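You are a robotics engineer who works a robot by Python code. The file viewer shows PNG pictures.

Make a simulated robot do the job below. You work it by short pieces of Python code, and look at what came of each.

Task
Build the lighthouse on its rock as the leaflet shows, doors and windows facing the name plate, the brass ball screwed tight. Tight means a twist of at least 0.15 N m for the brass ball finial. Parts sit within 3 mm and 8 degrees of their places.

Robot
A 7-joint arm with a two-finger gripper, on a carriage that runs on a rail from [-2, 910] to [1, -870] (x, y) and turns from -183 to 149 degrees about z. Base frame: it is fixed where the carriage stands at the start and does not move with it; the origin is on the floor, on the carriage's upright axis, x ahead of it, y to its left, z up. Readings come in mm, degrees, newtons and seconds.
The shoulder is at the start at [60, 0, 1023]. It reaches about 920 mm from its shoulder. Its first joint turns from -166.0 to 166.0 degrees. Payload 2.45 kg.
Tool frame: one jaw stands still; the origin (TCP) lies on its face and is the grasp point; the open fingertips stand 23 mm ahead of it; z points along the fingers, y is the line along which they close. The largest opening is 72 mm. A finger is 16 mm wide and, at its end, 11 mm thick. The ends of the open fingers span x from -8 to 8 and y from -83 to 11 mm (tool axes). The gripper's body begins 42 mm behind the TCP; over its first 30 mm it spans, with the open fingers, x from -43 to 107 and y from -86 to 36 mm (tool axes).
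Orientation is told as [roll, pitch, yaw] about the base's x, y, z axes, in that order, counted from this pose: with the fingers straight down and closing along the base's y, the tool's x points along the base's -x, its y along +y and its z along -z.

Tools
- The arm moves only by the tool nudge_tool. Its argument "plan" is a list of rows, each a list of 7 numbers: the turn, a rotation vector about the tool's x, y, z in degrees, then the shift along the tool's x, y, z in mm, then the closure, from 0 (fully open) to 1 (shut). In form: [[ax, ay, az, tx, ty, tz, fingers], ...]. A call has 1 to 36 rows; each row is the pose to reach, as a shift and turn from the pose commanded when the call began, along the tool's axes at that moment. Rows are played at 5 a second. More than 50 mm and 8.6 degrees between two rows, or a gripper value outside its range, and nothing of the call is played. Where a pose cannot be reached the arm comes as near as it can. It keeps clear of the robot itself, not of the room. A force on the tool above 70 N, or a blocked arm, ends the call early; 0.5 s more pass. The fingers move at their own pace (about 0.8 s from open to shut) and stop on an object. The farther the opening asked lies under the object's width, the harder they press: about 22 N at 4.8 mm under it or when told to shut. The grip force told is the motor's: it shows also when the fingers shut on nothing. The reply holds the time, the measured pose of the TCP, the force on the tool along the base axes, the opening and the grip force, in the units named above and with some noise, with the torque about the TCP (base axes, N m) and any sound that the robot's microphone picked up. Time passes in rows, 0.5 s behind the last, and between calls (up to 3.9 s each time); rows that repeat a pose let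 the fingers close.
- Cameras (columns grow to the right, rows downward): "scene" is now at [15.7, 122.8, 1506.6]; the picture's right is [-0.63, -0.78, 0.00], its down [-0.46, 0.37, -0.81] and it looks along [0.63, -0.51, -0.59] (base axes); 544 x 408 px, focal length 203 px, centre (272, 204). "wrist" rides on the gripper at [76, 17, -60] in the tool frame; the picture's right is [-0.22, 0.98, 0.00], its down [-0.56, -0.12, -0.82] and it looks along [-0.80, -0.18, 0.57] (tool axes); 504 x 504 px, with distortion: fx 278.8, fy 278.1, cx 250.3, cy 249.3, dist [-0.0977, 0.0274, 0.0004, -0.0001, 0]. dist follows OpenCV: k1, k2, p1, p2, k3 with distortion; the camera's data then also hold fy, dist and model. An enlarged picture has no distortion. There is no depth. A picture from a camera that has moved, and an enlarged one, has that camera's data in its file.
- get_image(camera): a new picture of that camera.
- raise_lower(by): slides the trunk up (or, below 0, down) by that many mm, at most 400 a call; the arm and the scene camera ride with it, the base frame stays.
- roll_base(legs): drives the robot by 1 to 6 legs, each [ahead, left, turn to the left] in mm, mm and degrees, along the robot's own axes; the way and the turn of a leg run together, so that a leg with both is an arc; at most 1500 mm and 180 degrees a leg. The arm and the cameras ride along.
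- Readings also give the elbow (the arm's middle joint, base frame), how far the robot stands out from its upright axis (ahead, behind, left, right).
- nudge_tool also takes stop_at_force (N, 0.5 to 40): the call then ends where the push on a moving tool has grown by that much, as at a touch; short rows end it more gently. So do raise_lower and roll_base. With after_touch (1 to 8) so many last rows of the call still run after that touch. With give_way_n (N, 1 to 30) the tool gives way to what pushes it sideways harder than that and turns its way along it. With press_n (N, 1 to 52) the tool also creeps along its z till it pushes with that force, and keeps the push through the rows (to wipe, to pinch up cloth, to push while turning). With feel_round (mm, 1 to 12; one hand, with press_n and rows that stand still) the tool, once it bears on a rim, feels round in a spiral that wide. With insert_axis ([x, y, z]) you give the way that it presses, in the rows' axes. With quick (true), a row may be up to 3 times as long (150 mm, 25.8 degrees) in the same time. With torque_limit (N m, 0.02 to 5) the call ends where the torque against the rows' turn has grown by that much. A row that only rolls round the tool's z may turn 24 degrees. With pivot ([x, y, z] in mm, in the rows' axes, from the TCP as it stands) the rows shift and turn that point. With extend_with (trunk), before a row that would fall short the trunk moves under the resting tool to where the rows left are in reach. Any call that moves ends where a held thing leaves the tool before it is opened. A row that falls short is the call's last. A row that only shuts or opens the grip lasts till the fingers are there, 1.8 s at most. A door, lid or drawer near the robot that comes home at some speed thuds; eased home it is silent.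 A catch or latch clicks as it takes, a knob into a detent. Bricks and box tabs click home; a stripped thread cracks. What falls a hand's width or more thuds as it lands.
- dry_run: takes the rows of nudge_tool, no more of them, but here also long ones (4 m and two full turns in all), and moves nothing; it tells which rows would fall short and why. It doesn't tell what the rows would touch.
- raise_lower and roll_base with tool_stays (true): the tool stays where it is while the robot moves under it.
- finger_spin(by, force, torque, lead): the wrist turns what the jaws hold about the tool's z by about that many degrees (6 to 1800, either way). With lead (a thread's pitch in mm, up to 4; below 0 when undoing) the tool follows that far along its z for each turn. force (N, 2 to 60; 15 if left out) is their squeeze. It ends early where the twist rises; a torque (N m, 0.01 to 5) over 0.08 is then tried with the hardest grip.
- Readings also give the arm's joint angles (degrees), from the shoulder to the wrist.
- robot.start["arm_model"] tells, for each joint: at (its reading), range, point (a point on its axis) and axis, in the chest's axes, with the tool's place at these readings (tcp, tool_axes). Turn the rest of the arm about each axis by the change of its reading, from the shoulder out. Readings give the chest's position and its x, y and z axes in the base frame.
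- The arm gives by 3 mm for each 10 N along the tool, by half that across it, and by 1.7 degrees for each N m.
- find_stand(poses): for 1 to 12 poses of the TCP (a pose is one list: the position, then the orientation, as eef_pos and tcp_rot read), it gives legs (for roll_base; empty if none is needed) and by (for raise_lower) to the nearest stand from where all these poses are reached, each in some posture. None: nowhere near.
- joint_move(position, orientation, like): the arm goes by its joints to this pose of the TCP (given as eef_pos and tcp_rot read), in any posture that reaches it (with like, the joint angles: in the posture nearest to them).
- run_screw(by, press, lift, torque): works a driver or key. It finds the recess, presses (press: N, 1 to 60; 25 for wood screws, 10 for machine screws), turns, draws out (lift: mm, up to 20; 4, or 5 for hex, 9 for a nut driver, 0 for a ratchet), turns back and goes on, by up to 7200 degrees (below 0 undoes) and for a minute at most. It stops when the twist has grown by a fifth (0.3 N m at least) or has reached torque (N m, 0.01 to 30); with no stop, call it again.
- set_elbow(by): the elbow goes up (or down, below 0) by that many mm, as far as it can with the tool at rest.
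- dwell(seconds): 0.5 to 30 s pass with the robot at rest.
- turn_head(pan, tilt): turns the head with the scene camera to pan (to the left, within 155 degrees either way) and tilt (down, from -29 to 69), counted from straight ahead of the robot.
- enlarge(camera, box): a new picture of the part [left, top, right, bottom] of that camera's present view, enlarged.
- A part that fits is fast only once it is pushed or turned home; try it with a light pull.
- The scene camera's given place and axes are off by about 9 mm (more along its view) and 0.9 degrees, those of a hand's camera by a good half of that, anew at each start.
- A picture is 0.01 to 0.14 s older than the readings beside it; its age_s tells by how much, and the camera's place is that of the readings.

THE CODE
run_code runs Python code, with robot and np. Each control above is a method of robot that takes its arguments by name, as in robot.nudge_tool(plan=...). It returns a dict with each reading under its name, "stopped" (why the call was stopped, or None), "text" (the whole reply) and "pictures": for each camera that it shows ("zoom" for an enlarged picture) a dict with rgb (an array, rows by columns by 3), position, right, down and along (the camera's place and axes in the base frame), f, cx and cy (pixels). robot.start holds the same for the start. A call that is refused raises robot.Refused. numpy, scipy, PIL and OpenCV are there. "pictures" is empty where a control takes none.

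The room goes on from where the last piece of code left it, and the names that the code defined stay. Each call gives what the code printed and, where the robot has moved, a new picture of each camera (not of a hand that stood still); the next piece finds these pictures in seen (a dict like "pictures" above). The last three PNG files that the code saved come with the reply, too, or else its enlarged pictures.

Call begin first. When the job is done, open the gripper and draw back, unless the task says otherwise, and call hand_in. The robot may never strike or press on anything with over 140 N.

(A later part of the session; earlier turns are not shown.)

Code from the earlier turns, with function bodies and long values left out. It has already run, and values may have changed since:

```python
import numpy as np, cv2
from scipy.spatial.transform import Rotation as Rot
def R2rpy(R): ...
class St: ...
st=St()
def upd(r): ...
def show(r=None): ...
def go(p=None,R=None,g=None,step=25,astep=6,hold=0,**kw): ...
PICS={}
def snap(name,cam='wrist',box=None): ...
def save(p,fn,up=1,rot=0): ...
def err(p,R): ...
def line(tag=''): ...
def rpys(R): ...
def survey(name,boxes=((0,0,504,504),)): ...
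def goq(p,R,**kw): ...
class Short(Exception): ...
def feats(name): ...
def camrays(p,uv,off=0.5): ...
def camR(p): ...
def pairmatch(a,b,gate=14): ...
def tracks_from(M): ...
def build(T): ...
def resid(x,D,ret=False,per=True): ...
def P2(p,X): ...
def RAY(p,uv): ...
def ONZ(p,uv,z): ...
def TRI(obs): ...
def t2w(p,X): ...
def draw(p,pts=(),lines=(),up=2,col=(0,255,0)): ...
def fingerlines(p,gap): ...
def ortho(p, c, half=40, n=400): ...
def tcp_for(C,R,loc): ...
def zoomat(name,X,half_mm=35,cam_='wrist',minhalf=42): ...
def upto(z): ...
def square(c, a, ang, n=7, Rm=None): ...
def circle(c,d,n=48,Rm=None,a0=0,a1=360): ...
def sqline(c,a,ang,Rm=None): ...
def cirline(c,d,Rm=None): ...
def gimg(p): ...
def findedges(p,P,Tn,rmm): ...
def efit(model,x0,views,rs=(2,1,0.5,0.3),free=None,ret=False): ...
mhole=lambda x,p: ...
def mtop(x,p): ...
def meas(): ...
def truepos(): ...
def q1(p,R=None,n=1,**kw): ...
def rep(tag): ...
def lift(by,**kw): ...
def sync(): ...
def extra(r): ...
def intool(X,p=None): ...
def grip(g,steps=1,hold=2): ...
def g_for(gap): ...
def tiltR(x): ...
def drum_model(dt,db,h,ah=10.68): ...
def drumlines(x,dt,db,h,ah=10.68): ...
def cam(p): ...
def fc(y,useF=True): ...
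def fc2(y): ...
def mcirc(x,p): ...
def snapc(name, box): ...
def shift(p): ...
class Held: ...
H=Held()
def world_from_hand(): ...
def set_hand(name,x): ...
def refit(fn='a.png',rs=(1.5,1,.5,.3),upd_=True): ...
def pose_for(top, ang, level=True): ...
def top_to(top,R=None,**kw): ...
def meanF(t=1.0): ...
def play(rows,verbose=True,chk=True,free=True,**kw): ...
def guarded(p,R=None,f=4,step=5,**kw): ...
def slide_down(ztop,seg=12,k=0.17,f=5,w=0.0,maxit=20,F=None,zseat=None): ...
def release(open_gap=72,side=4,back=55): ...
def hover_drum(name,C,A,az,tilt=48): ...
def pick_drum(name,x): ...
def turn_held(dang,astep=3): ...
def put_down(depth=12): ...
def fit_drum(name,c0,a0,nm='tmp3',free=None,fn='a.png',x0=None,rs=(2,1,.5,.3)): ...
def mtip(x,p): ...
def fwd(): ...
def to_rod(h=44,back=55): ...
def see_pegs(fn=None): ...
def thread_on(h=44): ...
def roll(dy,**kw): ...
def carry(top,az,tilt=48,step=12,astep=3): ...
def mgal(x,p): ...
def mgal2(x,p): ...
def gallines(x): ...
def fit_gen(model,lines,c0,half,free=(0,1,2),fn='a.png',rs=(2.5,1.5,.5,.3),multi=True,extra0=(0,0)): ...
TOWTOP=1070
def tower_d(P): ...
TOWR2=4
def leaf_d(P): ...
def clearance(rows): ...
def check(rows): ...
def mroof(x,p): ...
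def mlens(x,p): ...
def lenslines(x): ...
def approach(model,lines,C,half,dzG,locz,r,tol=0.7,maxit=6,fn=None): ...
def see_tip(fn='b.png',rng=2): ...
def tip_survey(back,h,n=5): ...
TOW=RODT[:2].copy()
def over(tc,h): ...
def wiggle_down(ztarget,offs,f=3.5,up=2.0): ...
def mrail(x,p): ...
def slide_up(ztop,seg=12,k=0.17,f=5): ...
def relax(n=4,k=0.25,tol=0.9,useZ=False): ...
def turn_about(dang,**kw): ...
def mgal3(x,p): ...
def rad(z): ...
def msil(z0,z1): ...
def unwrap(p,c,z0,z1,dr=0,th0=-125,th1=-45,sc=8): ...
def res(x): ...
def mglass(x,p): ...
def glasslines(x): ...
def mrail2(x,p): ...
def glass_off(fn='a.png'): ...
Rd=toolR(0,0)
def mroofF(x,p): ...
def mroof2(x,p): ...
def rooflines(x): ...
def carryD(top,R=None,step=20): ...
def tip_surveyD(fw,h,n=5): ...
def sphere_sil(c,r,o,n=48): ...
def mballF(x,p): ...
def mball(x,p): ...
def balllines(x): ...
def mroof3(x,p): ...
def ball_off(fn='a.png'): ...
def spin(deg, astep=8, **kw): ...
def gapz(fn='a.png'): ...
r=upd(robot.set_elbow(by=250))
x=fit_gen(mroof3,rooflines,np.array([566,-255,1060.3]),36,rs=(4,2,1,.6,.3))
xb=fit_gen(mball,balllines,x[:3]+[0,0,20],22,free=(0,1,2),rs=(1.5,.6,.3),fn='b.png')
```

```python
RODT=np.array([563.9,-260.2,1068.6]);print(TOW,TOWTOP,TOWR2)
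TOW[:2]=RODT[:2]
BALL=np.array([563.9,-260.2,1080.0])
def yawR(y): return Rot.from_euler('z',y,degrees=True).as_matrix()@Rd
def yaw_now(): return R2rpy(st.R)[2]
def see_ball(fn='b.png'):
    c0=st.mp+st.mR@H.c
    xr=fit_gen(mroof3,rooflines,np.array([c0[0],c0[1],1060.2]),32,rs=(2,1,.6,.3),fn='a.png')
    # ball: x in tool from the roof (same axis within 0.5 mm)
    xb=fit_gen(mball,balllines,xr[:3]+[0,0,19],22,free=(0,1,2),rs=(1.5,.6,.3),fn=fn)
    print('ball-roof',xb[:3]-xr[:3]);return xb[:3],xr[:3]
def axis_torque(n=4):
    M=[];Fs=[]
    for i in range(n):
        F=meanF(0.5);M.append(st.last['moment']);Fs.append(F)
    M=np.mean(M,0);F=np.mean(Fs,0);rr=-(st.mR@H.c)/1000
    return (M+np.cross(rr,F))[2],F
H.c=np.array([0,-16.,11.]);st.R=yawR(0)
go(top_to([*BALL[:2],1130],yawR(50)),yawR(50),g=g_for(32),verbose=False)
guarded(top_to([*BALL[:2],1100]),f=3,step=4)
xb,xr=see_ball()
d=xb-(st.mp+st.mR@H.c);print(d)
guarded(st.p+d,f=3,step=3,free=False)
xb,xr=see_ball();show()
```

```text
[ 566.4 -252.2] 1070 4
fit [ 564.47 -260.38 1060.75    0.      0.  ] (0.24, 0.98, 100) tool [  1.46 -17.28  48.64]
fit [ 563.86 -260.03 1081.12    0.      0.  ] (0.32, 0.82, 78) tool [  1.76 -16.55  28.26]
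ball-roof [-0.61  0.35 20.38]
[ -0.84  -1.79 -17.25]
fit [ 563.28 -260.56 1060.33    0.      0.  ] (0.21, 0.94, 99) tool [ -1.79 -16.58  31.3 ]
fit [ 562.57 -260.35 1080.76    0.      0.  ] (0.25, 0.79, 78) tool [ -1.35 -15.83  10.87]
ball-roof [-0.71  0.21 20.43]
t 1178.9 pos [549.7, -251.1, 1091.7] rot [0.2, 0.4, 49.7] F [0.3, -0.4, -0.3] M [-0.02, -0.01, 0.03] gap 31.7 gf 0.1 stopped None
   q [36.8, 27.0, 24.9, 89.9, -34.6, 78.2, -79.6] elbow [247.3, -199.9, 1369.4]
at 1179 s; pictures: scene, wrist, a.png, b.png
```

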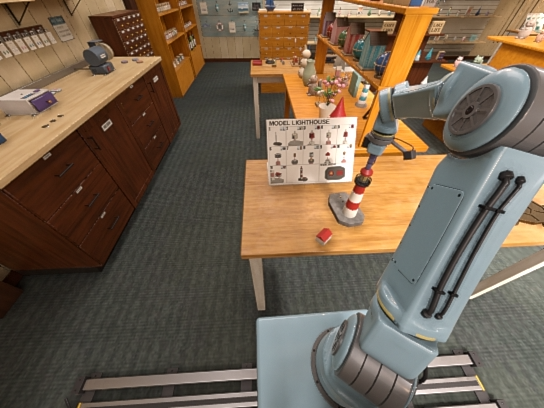

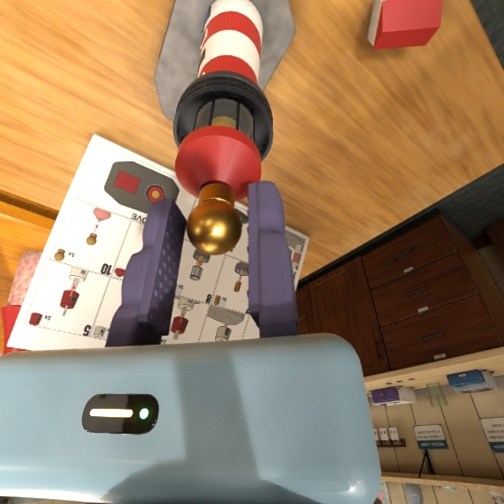

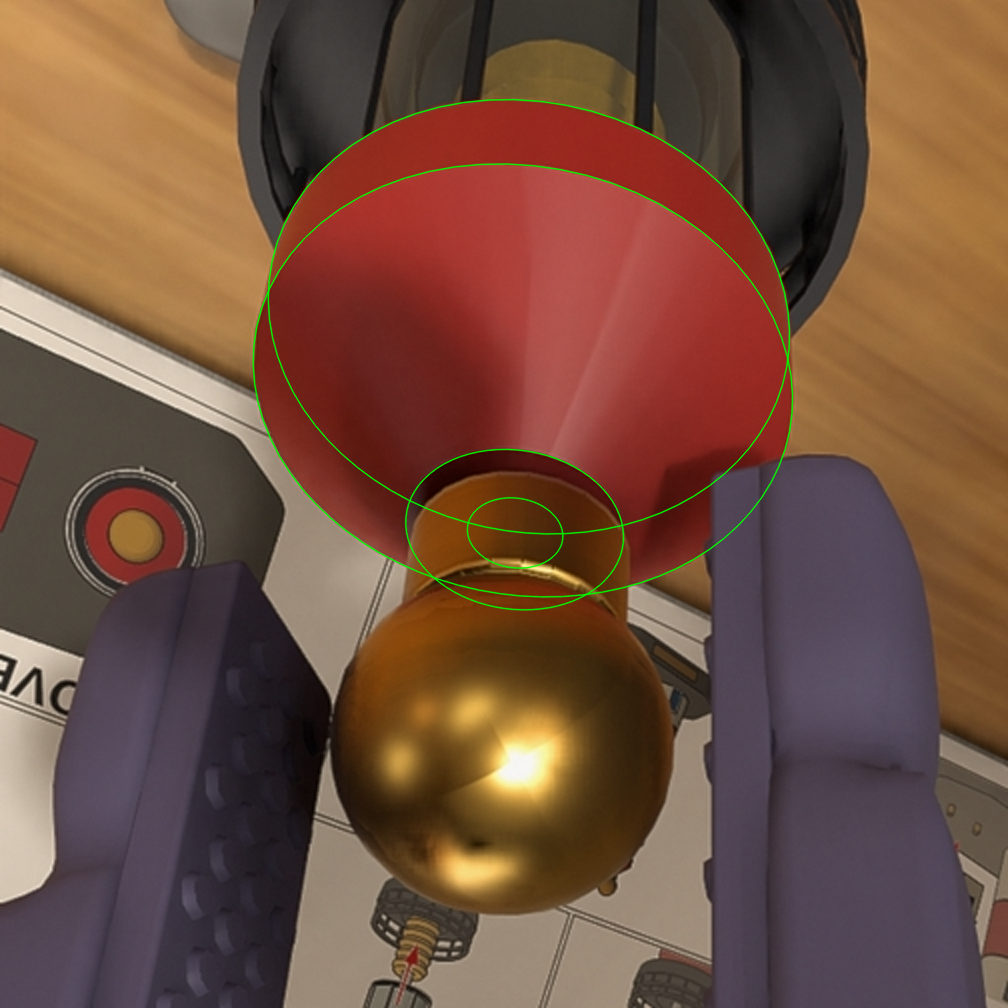

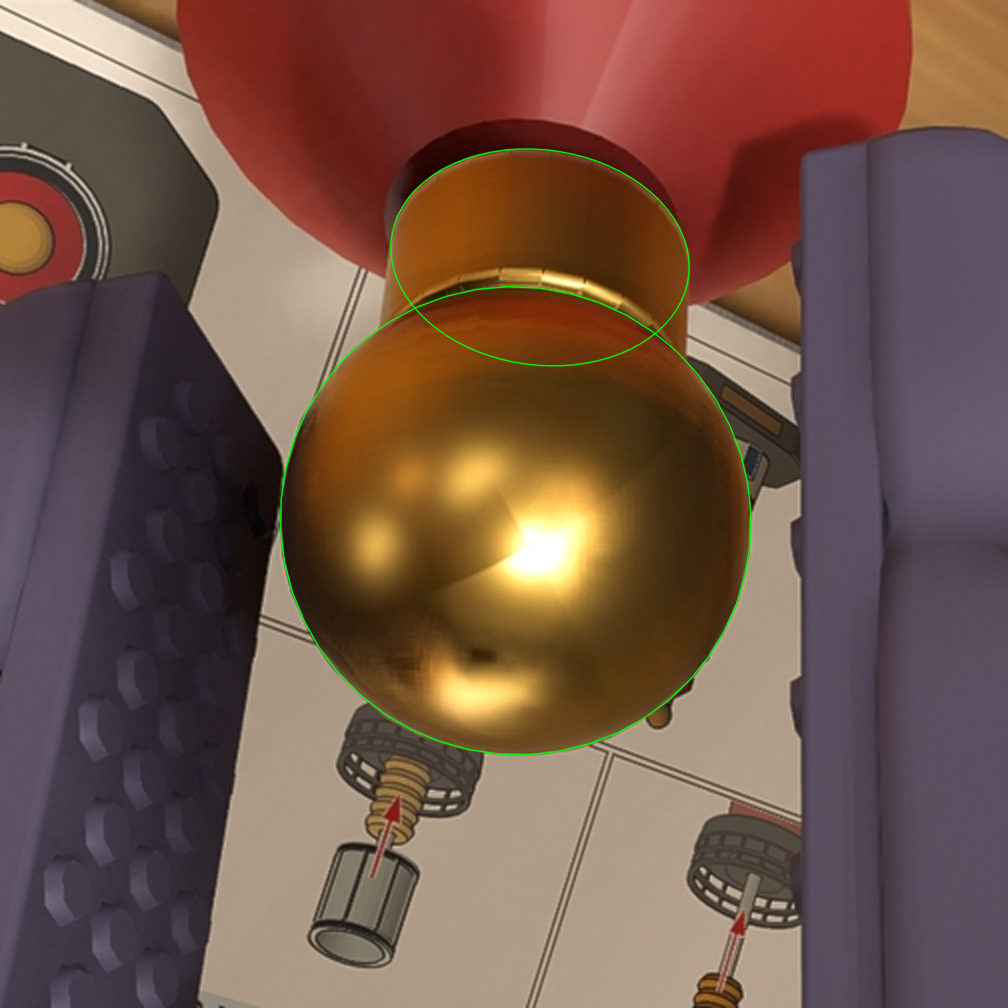

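```python
def fitball(c0,fn='b.png'):
    p=zoomat('tmp3',c0,22);x,q=efit(mball,[*c0,0,0],[p],rs=(2.5,1.2,.6,.3),free=[0,1,2])
    if fn: save(draw(p,lines=balllines(x)),fn)
    return x[:3],q
def grab():
    c=st.mp+st.mR@H.c
    for i in range(5):
        c,q=fitball(c);d=intool(c)-[0,-11.6,11]
        if abs(d[1])<0.6 and abs(d[0])<1.0 and abs(d[2])<1.5: break
        if d[1]<-3: d[1]+=0.6
        r=go(st.p+st.R@d*(1 if i==0 else .8),step=2,stop_at_force=2.5,verbose=False,free=False,chk=False);c=c
    print('before grip',intool(c),q)
    grip(g_for(25.5),hold=1);grip(g_for(12),steps=4,hold=2)
    c,q=fitball(c);t=intool(c);H.c=np.array([t[0],-10.95,t[2]]);print('held',t,q)
    relax(k=0.2,n=3,tol=1.5)
def stroke(total,seg=55,tl=0.1,press=5):
    done=0
    while done<total-1:
        y0=R2rpy(st.mR)[2]
        r=spin(min(seg,total-done),astep=6,press_n=press,torque_limit=tl)
        done+=(y0-R2rpy(st.mR)[2]+90)%360-90
        F=meanF(0.5);print(round(done),st.mp+st.mR@H.c,F,st.last['moment'],st.last['joint angles'][6],st.last['elbow'],r['stopped'])
        if r['stopped']: return done,r['stopped']
        if np.linalg.norm(F[:2])>2: relax(k=0.15,n=1,tol=2)
    return done,None
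grab()
print(stroke(220))
xb,xr=see_ball()
```

```text
before grip [  0.06 -11.83  12.05] (0.43, 0.81, 74)
grip 0.6458333333333333 gap 25.4 gf 0.0 F [0.4, -0.1, 0.8] mean force: [-0.01, 0.22, 0.05]
grip 0.8333333333333334 gap 21.5 gf 21.3 F [2.5, -2.0, 0.7] mean force: [1.95, -1.14, 0.41]
held [  0.52 -11.06  10.9 ] (0.35, 0.83, 72)
relaxed [ 0.38 -1.02  0.19]
55 [ 564.15 -259.66 1080.6 ] [-0.21 -0.53  4.38] [0.01, -0.01, -0.05] -29.6 [263.5, -177.8, 1371.3] None
110 [ 563.24 -260.4  1079.79] [ 0.09 -1.05  4.68] [-0.01, 0.05, 0.01] 19.9 [272.2, -156.4, 1365.4] None
165 [ 563.11 -260.67 1081.09] [-0.34  0.67  4.3 ] [0.01, 0.07, 0.02] 67.7 [288.1, -135.7, 1359.0] None
220 [ 561.96 -259.87 1080.75] [ 1.05 -0.81  4.53] [0.02, 0.0, 0.03] 115.1 [292.0, -110.9, 1358.3] None
(np.float64(219.9), None)
fit [ 561.97 -260.34 1061.28    0.      0.  ] (0.24, 0.97, 99) tool [  0.62 -10.56  30.38]
fit [ 562.15 -259.9  1081.22    0.      0.  ] (0.26, 0.9, 70) tool [  0.7  -10.89  10.43]
ball-roof [ 0.18  0.44 19.95]
at 1196 s; pictures: scene, wrist, a.png, b.png
```

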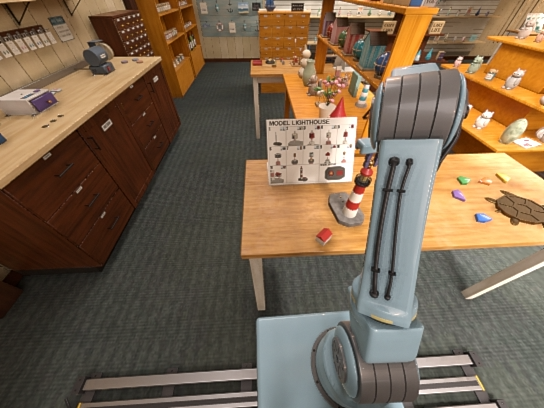

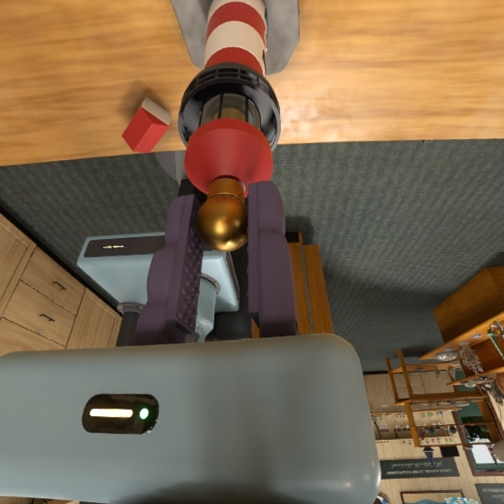

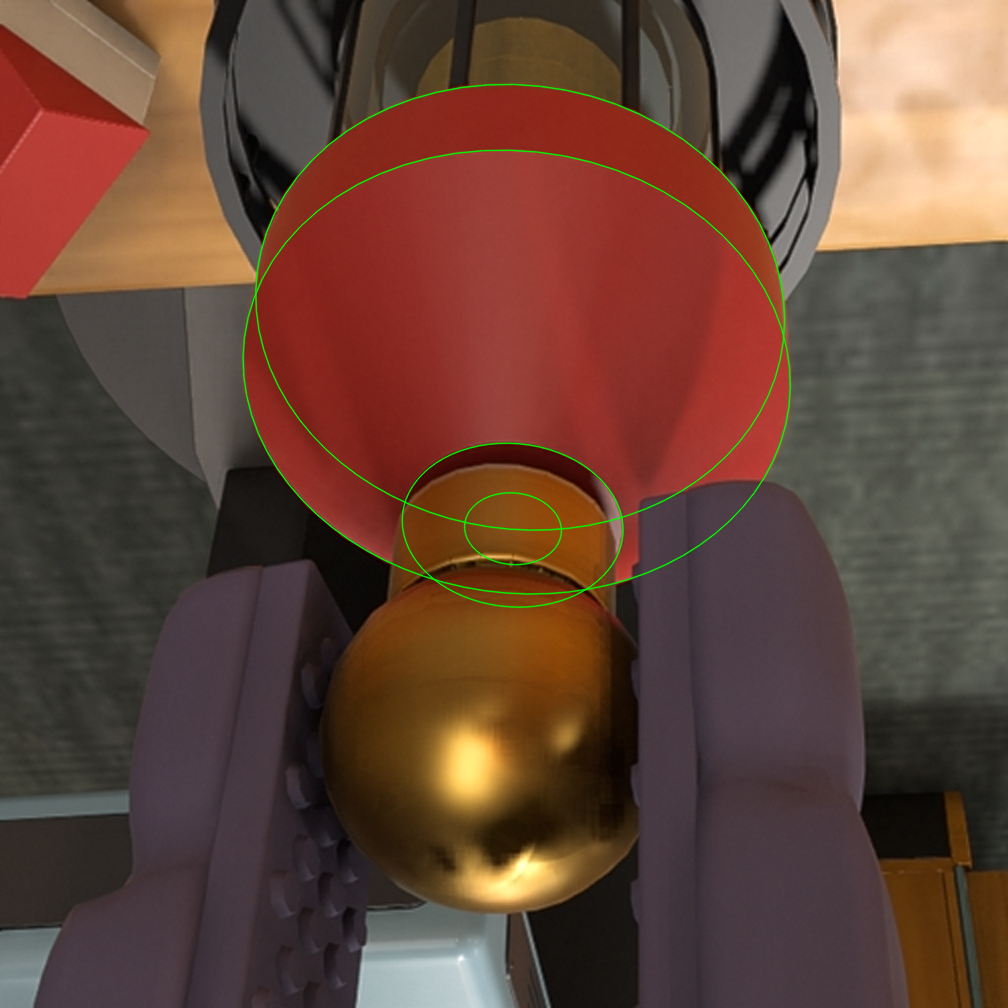

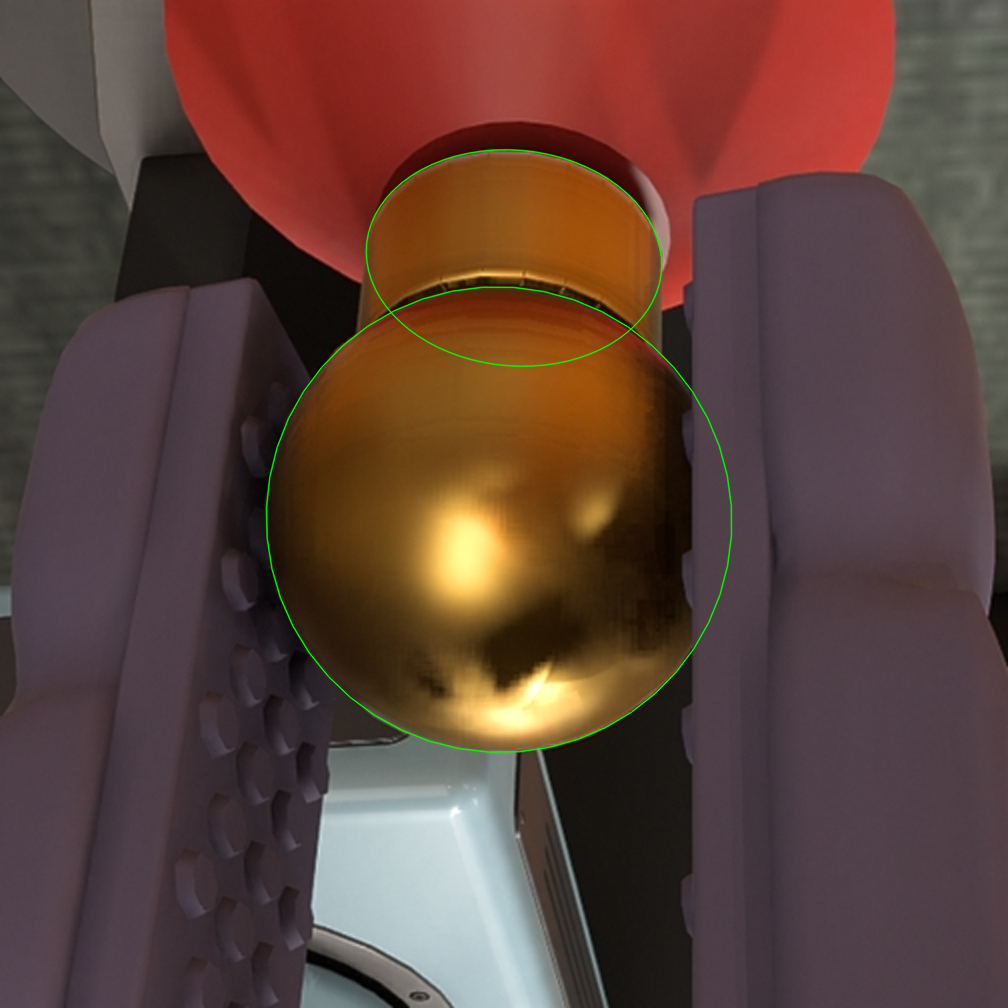

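```python
def letgo_back(yaw_to=50):
    grip(g_for(34),steps=3,hold=2);sync()
    c=st.p+st.R@H.c
    H.c=np.array([H.c[0],-17,H.c[2]])
    r=go(c-st.R@H.c,step=2,stop_at_force=3,verbose=False,free=False,chk=False)
    y=R2rpy(st.R)[2];st.R=yawR(y);back=(yaw_to-y)%360
    for k in range(2):
        r=spin(-back/2,astep=8);assert not r['stopped']
for s_ in range(2):
    letgo_back();grab()
    dn,why=stroke(220)
    xb,xr=see_ball()
    if why: break
```

```text
grip 0.5277777777777778 gap 33.6 gf 0.1 F [1.1, -0.5, -0.3] mean force: [0.34, -0.62, -0.14]
before grip [  0.64 -11.96  10.97] (0.28, 0.76, 76)
grip 0.6458333333333333 gap 25.3 gf 0.1 F [-1.3, 1.7, 0.4] mean force: [-0.85, 1.49, 0.23]
grip 0.8333333333333334 gap 21.2 gf 20.8 F [1.4, -1.0, 0.6] mean force: [-0.06, 0.09, -0.09]
held [  0.26 -10.86  11.13] (0.26, 0.83, 70)
relaxed [ 1.29 -0.53  0.34]
55 [ 563.35 -261.5  1081.09] [ 0.64 -0.37  4.56] [0.0, 0.03, -0.01] -30.9 [261.9, -172.4, 1370.6] None
110 [ 562.6  -259.7  1080.77] [-1.27 -1.07  4.34] [0.0, 0.09, 0.02] 18.8 [277.7, -153.3, 1367.4] None
165 [ 564.02 -260.71 1078.99] [-0.35  0.41  4.15] [0.02, 0.03, 0.03] 65.8 [287.0, -132.9, 1358.5] None
220 [ 562.62 -259.98 1079.69] [-0.14 -0.62  6.23] [0.01, 0.05, 0.03] 113.3 [292.7, -107.6, 1355.3] None
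fit [ 562.63 -260.53 1060.76    0.      0.  ] (0.21, 0.96, 98) tool [  0.37 -10.37  30.06]
fit [ 562.67 -260.12 1079.92    0.      0.  ] (0.25, 0.83, 70) tool [  0.29 -10.8   10.89]
ball-roof [ 0.04  0.41 19.17]
grip 0.5277777777777778 gap 33.6 gf 0.0 F [0.7, -1.7, -0.6] mean force: [0.32, -1.91, -0.12]
before grip [ -0.75 -11.81  11.21] (0.38, 0.77, 73)
grip 0.6458333333333333 gap 25.7 gf 0.1 F [0.2, -0.3, 0.0] mean force: [0.27, 0.04, -0.33]
grip 0.8333333333333334 gap 21.8 gf 21.7 F [2.6, -2.3, 0.4] mean force: [1.81, -1.19, 0.3]
held [ -0.79 -11.02  11.07] (0.3, 0.81, 70)
relaxed [-0.98  0.6  -3.52]
55 [ 563.55 -260.63 1079.59] [-0.24 -0.08  3.28] [-0.01, 0.01, 0.01] -31.2 [261.3, -169.0, 1369.0] None
110 [ 562.84 -260.4  1078.51] [-0.45  0.16  4.88] [-0.02, 0.08, 0.01] 17.9 [280.4, -146.6, 1363.7] None
165 [ 563.05 -260.31 1079.01] [-0.43 -1.19  5.21] [0.04, 0.1, 0.02] 65.3 [289.7, -126.8, 1362.2] None
220 [ 562.51 -261.27 1079.22] [-0.45 -0.51  4.89] [0.07, 0.04, 0.02] 112.4 [299.1, -104.3, 1354.4] None
fit [ 562.6  -261.73 1061.04    0.      0.  ] (0.23, 0.96, 96) tool [ -0.68 -10.52  29.25]
fit [ 562.61 -261.29 1079.54    0.      0.  ] (0.3, 0.83, 70) tool [ -0.69 -10.91  10.74]
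ball-roof [ 0.01  0.43 18.5 ]
at 1249 s; pictures: scene, wrist, a.png, b.png
```

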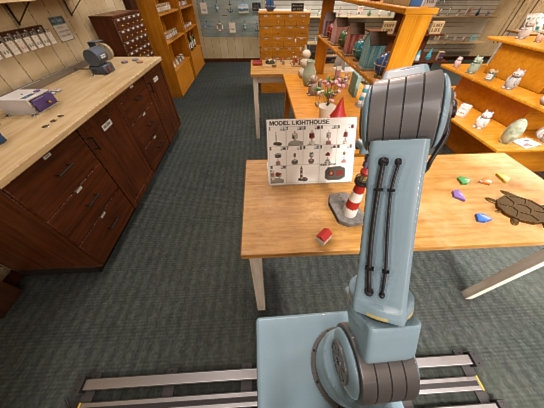

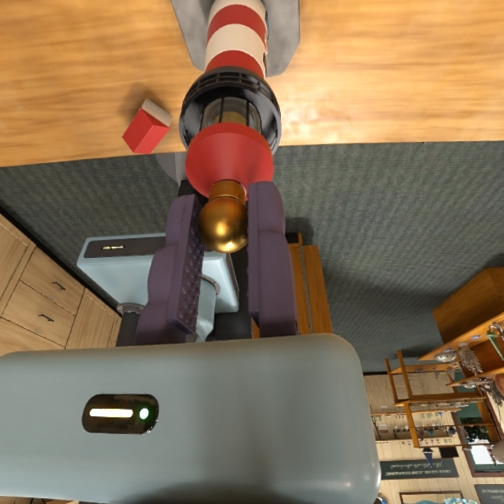

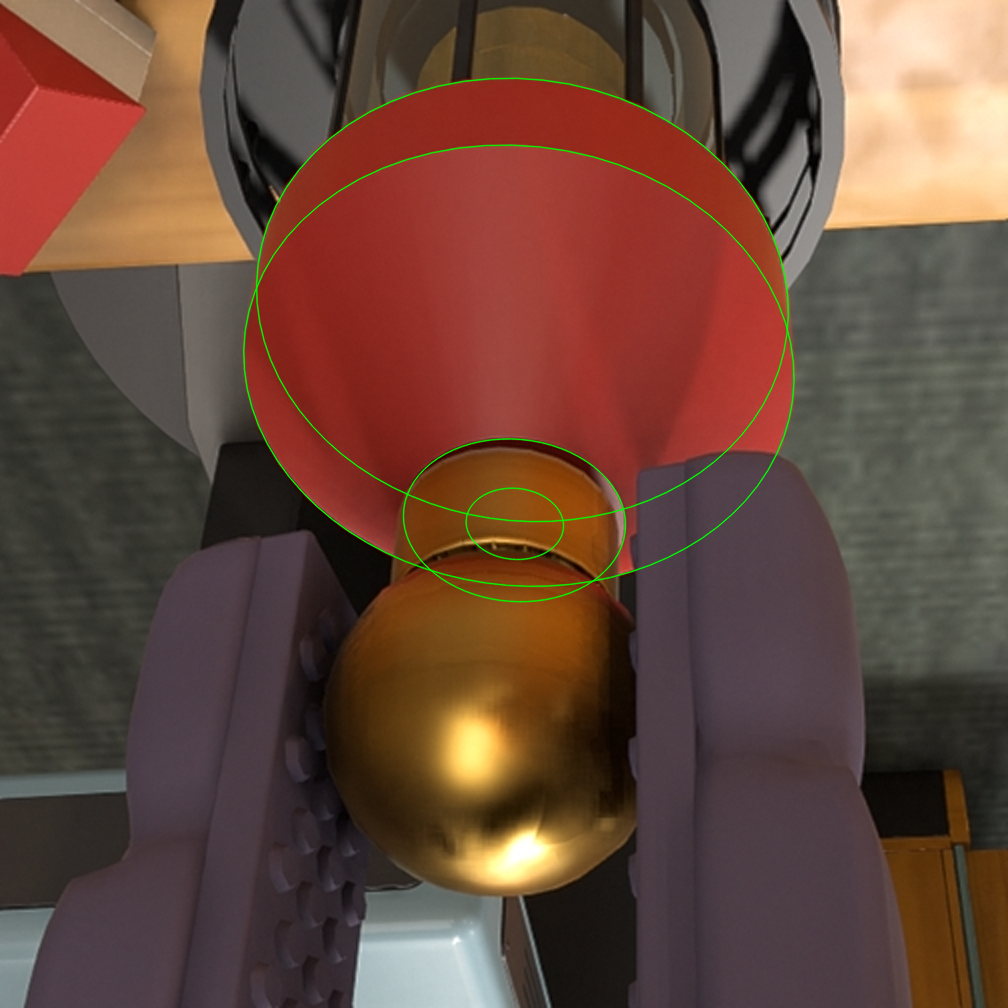

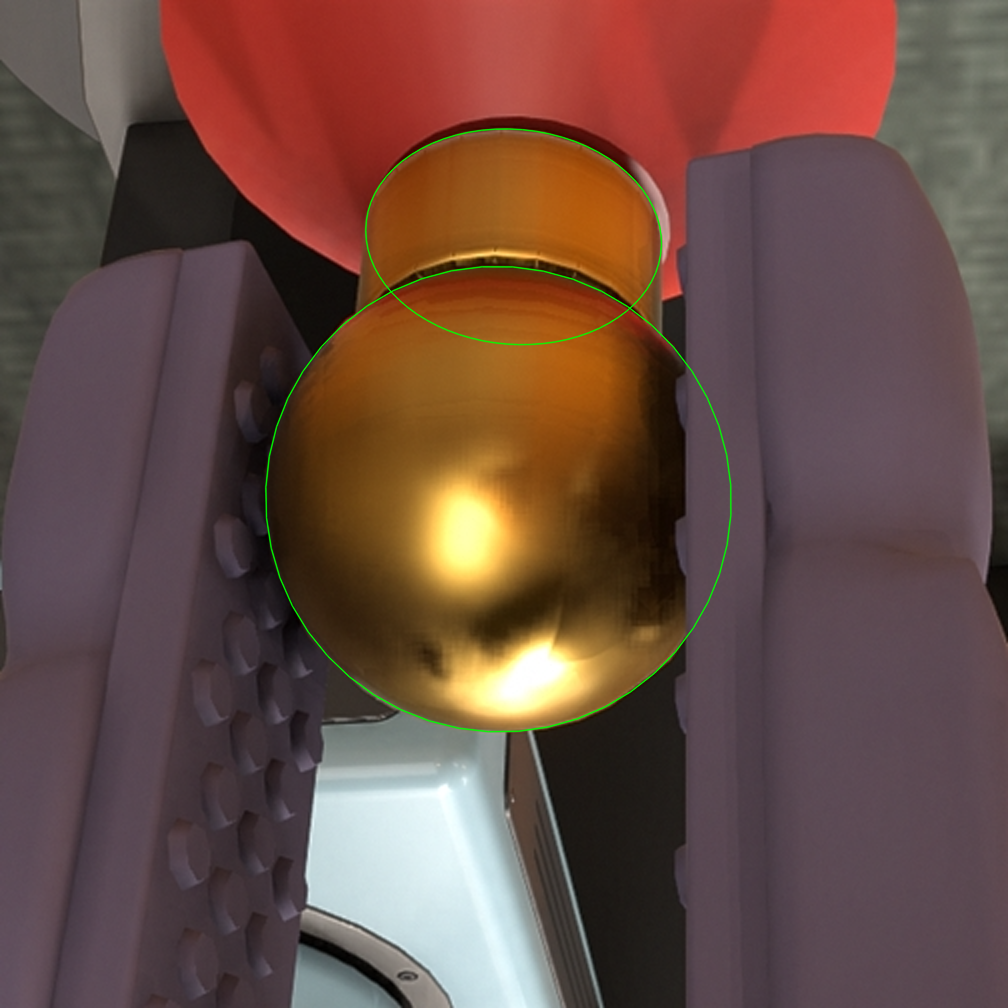

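```python
def stroke(total,seg=55,tl=0.1,press=5,astep=6):
    done=0
    while done<total-1:
        y0=R2rpy(st.mR)[2]
        r=spin(min(seg,total-done),astep=astep,press_n=press,torque_limit=tl)
        done+=(y0-R2rpy(st.mR)[2]+90)%360-90;m0=r['moment']
        F=meanF(0.5);print(round(done),st.mp+st.mR@H.c,F,m0,st.last['moment'],st.last['joint angles'][6],r['stopped'])
        if r['stopped'] or st.last['moment'][2]>0.1: return done,r['stopped'] or 'torque'
        if np.linalg.norm(F[:2])>2: relax(k=0.15,n=1,tol=2)
    return done,None
letgo_back();grab()
dn,why=stroke(220,astep=3)
xb,xr=see_ball();print(axis_torque())
```

```text
grip 0.5277777777777778 gap 34.1 gf 0.1 F [1.1, -2.3, 1.0] mean force: [0.0, -0.55, -0.28]
before grip [  0.95 -11.63  11.17] (0.48, 0.69, 74)
grip 0.6458333333333333 gap 24.6 gf 0.1 F [-1.2, -0.6, -0.1] mean force: [-0.09, 0.27, -0.12]
grip 0.8333333333333334 gap 21.4 gf 21.8 F [4.4, -0.2, 1.4] mean force: [2.1, -0.31, 0.12]
held [  0.96 -11.    11.16] (0.4, 0.72, 72)
relaxed [ 0.08 -0.33 -0.24]
55 [ 564.57 -260.98 1079.4 ] [ 0.52 -0.8   6.04] [0.01, 0.02, 0.1] [-0.01, 0.0, 0.02] -32.7 None
110 [ 562.52 -259.97 1077.61] [-0.06 -0.66  6.22] [0.0, 0.07, 0.03] [-0.04, 0.06, 0.05] 16.1 None
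165 [ 562.98 -260.8  1078.34] [-0.03  0.97  7.38] [0.0, 0.06, -0.03] [0.06, 0.07, 0.01] 63.3 None
219 [ 562.11 -260.49 1078.42] [-0.14  1.71  4.63] [0.02, 0.04, 0.0] [0.0, 0.02, 0.01] 109.9 None
fit [ 562.14 -260.84 1060.76    0.      0.  ] (0.22, 0.96, 97) tool [  1.05 -10.63  28.82]
fit [ 562.27 -260.46 1078.91    0.      0.  ] (0.37, 0.76, 72) tool [  1.12 -10.95  10.66]
ball-roof [ 0.13  0.38 18.16]
(np.float64(0.004087998224949966), array([-0.02,  1.71,  4.78]))
at 1286 s; pictures: scene, wrist, a.png, b.png
```

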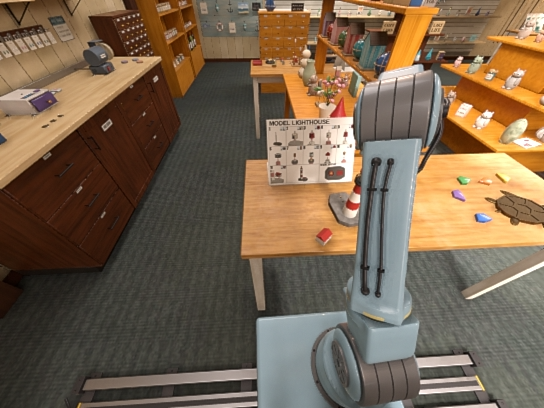

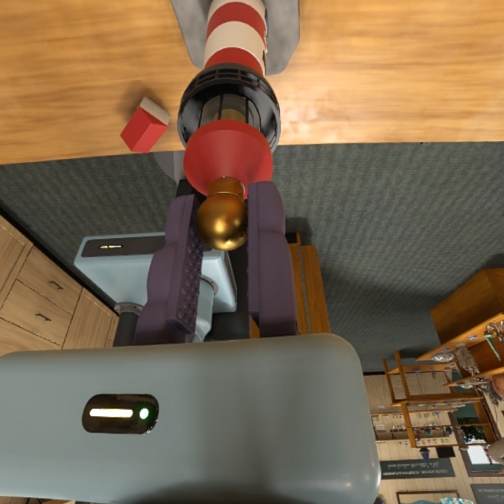

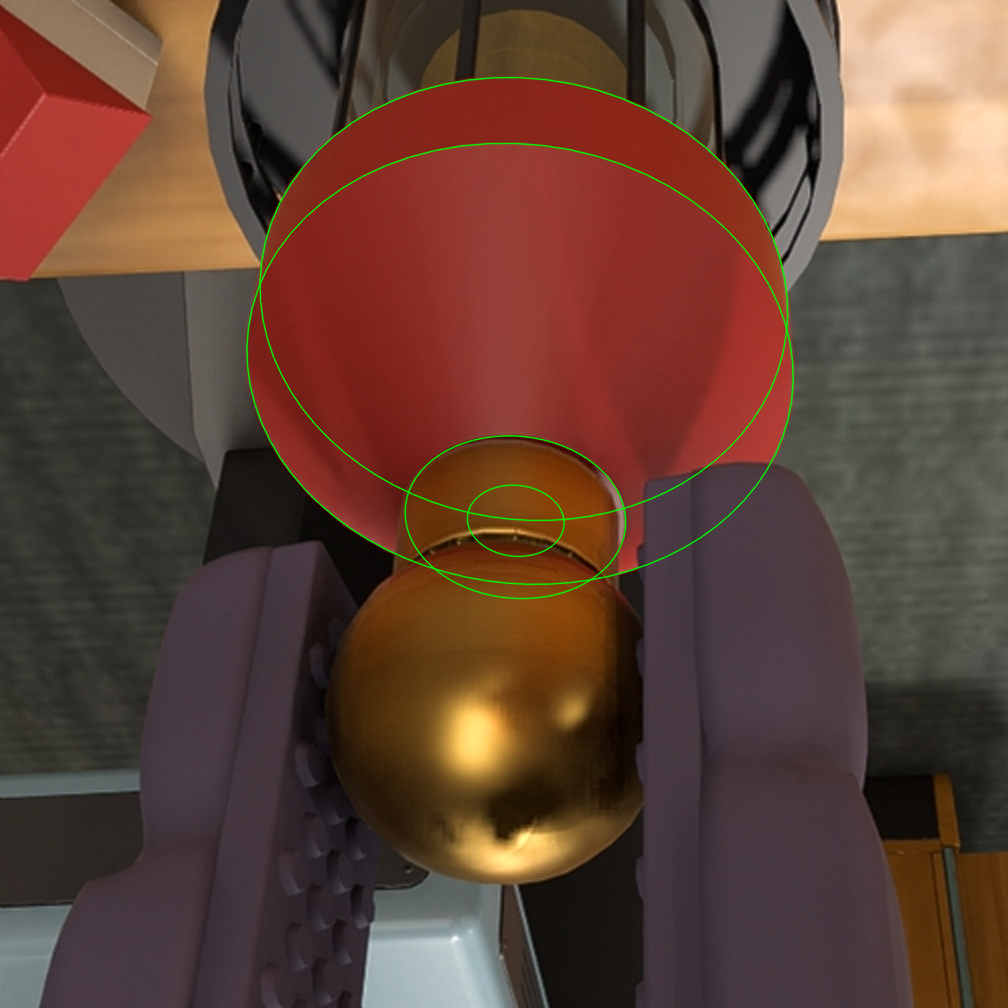

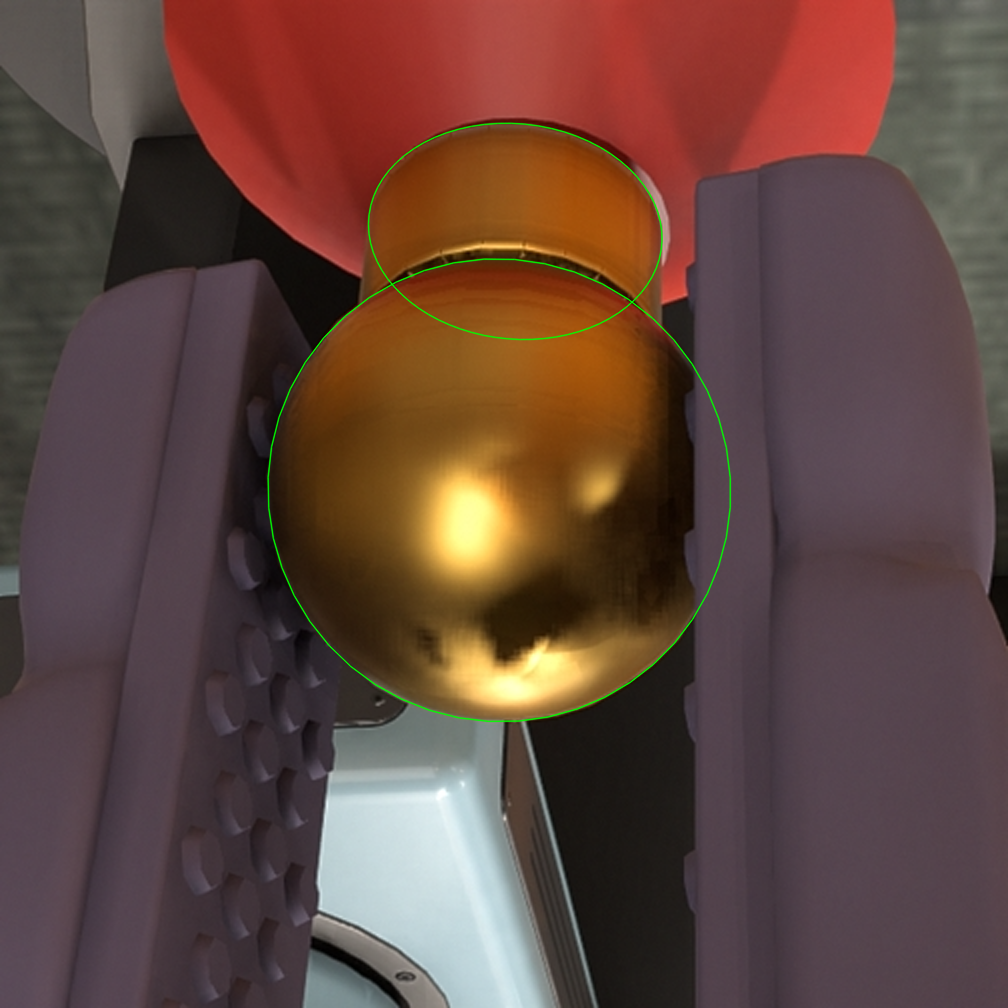

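```python
letgo_back();grab()
dn,why=stroke(220,seg=40,astep=2.5,press=8)
xb,xr=see_ball();print(axis_torque(6));print(st.last['text'][-300:])
```

```text
grip 0.5277777777777778 gap 33.5 gf 0.0 F [0.1, -0.7, 0.1] mean force: [0.22, -0.59, 0.11]
before grip [ -0.03 -11.75  10.7 ] (0.42, 0.74, 74)
grip 0.6458333333333333 gap 25.6 gf 0.1 F [-2.2, 0.6, -1.0] mean force: [-1.73, 0.73, 0.08]
grip 0.8333333333333334 gap 21.3 gf 20.8 F [1.5, -0.9, 0.0] mean force: [0.08, -0.06, 0.08]
held [  0.38 -10.91  10.61] (0.44, 0.71, 70)
relaxed [ 1.05 -0.89  0.28]
40 [ 562.87 -260.25 1078.29] [ 0.43 -0.49  8.89] [0.01, 0.09, 0.0] [-0.01, 0.0, 0.01] -46.9 None
80 [ 562.52 -259.98 1078.31] [-0.81 -0.75  7.98] [-0.05, 0.1, 0.05] [-0.07, 0.08, 0.0] -11.3 None
120 [ 563.09 -261.45 1077.81] [ 0.91 -0.6   8.28] [0.03, 0.08, 0.08] [0.03, 0.07, 0.03] 24.0 None
160 [ 562.24 -260.91 1077.09] [0.15 1.17 9.08] [0.04, 0.11, 0.09] [0.04, 0.09, 0.02] 57.9 None
199 [ 562.68 -259.55 1077.51] [-1.27  1.21  8.59] [0.04, 0.01, 0.09] [0.08, 0.01, 0.06] 91.8 None
220 [ 562.02 -260.55 1075.89] [-0.3   1.45  8.  ] [0.04, -0.06, 0.09] [0.05, 0.0, 0.04] 109.2 None
fit [ 561.86 -260.91 1059.2     0.      0.  ] (0.25, 0.93, 96) tool [  0.32 -10.61  27.3 ]
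fit [ 562.16 -260.65 1077.26    0.      0.  ] (0.45, 0.7, 70) tool [  0.5  -10.83   9.23]
ball-roof [ 0.3   0.27 18.07]
(np.float64(0.044715368261383545), array([-0.41,  1.72,  8.21]))
, -88.2, 1348.8]
trunk travel left (down, up): [-509.0, 81.0]
robot x, y, heading: [1.2, -88.0, 1.5]
stands out: [669.0, 228.0, 1212.0, 993.0]
chest position: [-0.3, -90.6, 1025.3]
chest axes: [[0.9997, 0.0248, 0.0004], [-0.0248, 0.9997, -0.0003], [-0.0004, 0.0003, 1.0]]
head pan, tilt: [-5.0, 48.0]
at 1333 s; pictures: scene, wrist, a.png, b.png
```

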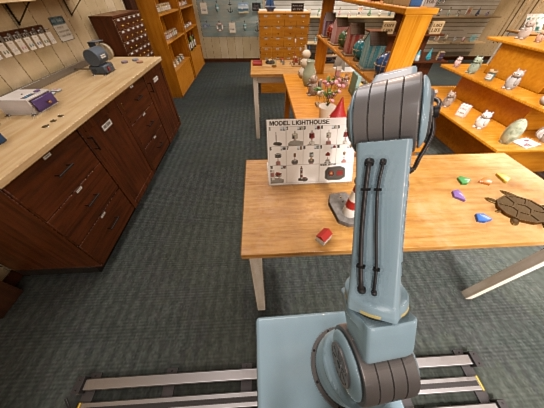

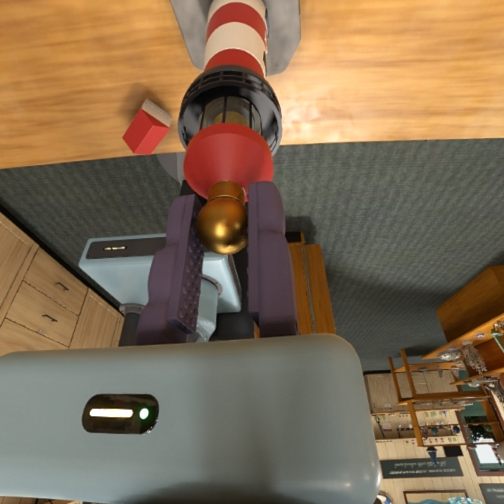

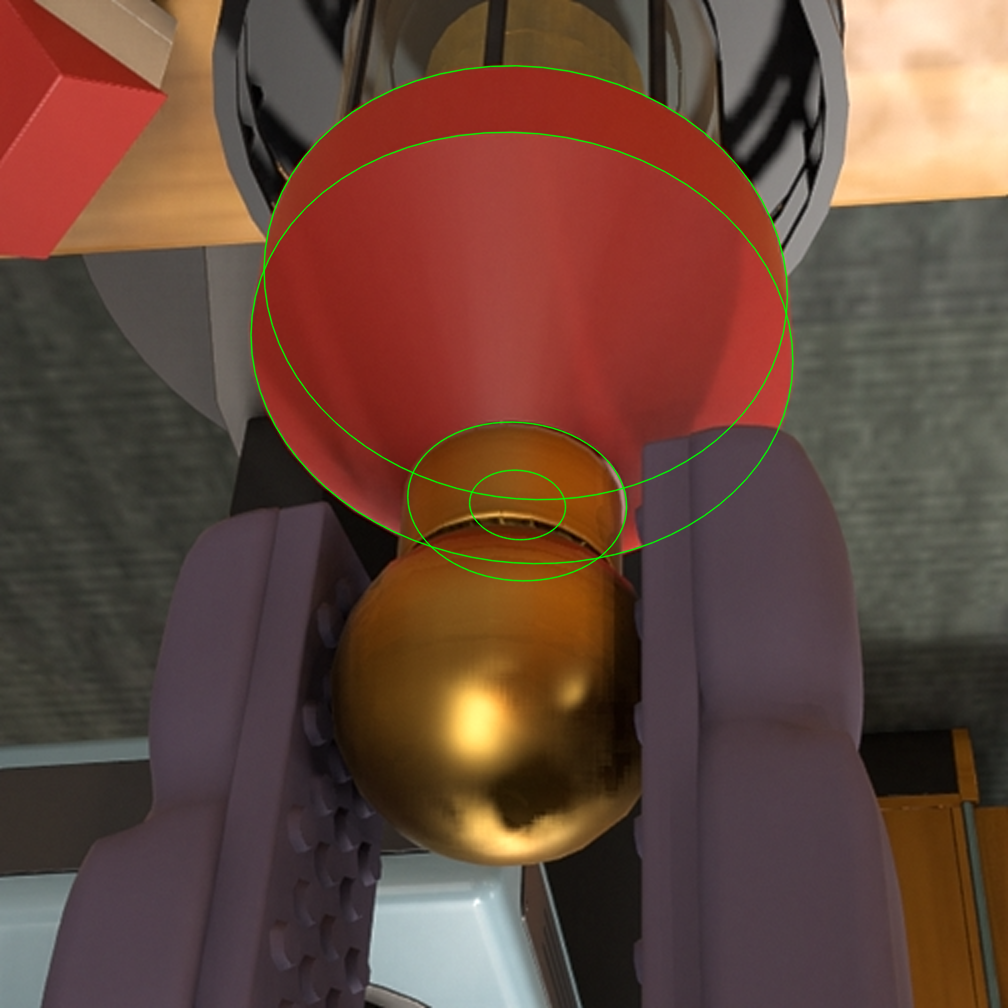

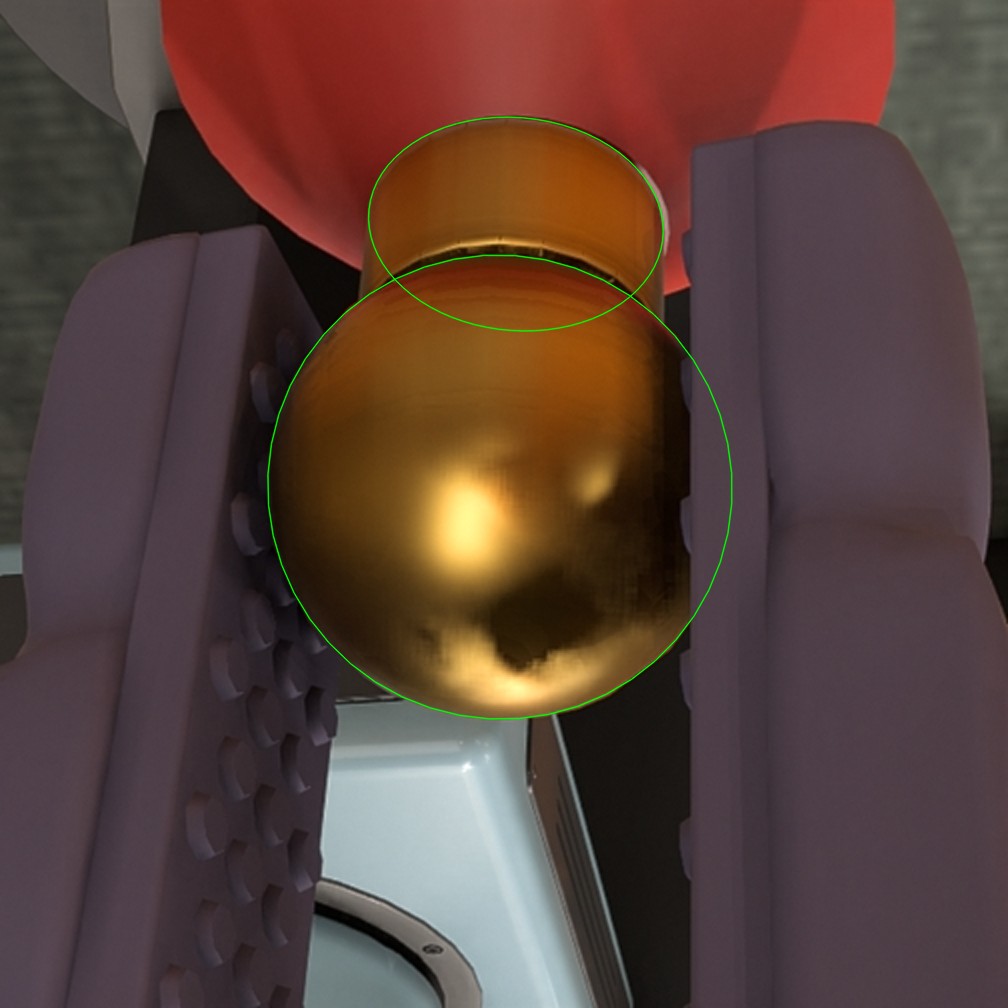

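```python
letgo_back(20);grab()
print('zero',axis_torque(4))
def mz_of(r):
    rr=-(st.mR@H.c)/1000;return (np.array(r['moment'])+np.cross(rr,np.array(r['ft_force'])))[2]
PICS['pre']=snap('pre','wrist');ps0=snap('ps0','scene',(310,150,390,230))
tot=0
for k in range(9):
    y0=R2rpy(st.mR)[2]
    r=spin(20,astep=2,press_n=6,torque_limit=0.22);m=mz_of(r)
    tot+=(y0-R2rpy(st.mR)[2]+90)%360-90
    a,F=axis_torque(2);print(round(tot),'end',round(m,3),'static',round(a,3),F,r['stopped'],extra(r)[:200])
    if r['stopped'] or a>0.13 or m>0.2: break
    if np.linalg.norm(F[:2])>2: relax(k=0.15,n=1,tol=2)
xb,xr=see_ball()
ps1=snap('ps1','scene',(310,150,390,230));save(np.hstack([ps0['rgb'],ps1['rgb']]),'c.png',1)
```

```text
grip 0.5277777777777778 gap 33.5 gf 0.0 F [-0.1, -1.0, -1.0] mean force: [0.15, -0.86, -0.43]
before grip [ -0.28 -12.34  11.3 ] (0.49, 0.67, 78)
grip 0.6458333333333333 gap 25.8 gf 0.0 F [0.3, -0.1, 0.0] mean force: [0.17, 0.04, -0.05]
grip 0.8333333333333334 gap 21.3 gf 20.5 F [1.4, -2.8, 0.8] mean force: [0.79, -2.12, 0.18]
held [  0.41 -10.96  11.33] (0.51, 0.68, 74)
relaxed [ 0.23 -1.23  2.61]
zero (np.float64(0.012183435323048617), array([ 0.21, -0.59,  2.56]))
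20 end 0.117 static 0.06 [ 0.88 -1.14  4.97] None 
40 end 0.091 static 0.051 [-1.28 -0.61  3.98] None 
60 end 0.09 static 0.06 [ 0.88 -1.75  6.8 ] None 
80 end 0.152 static 0.084 [ 0.86 -0.71  6.34] None 
99 end 0.157 static 0.098 [-1.75 -1.38  4.  ] None 
relaxed [-1.91 -1.24  4.09]
119 end 0.18 static 0.105 [0.69 0.34 5.11] None 
138 end 0.198 static 0.167 [0.36 0.53 6.88] None 
fit [ 562.81 -260.97 1060.6     0.      0.  ] (0.25, 0.96, 97) tool [  0.4 -10.7  28.7]
fit [ 562.79 -260.88 1078.23    0.      0.  ] (0.36, 0.82, 71) tool [  0.38 -10.91  11.07]
ball-roof [-0.02  0.09 17.63]
at 1381 s; pictures: scene, wrist, a.png, b.png, c.png
```

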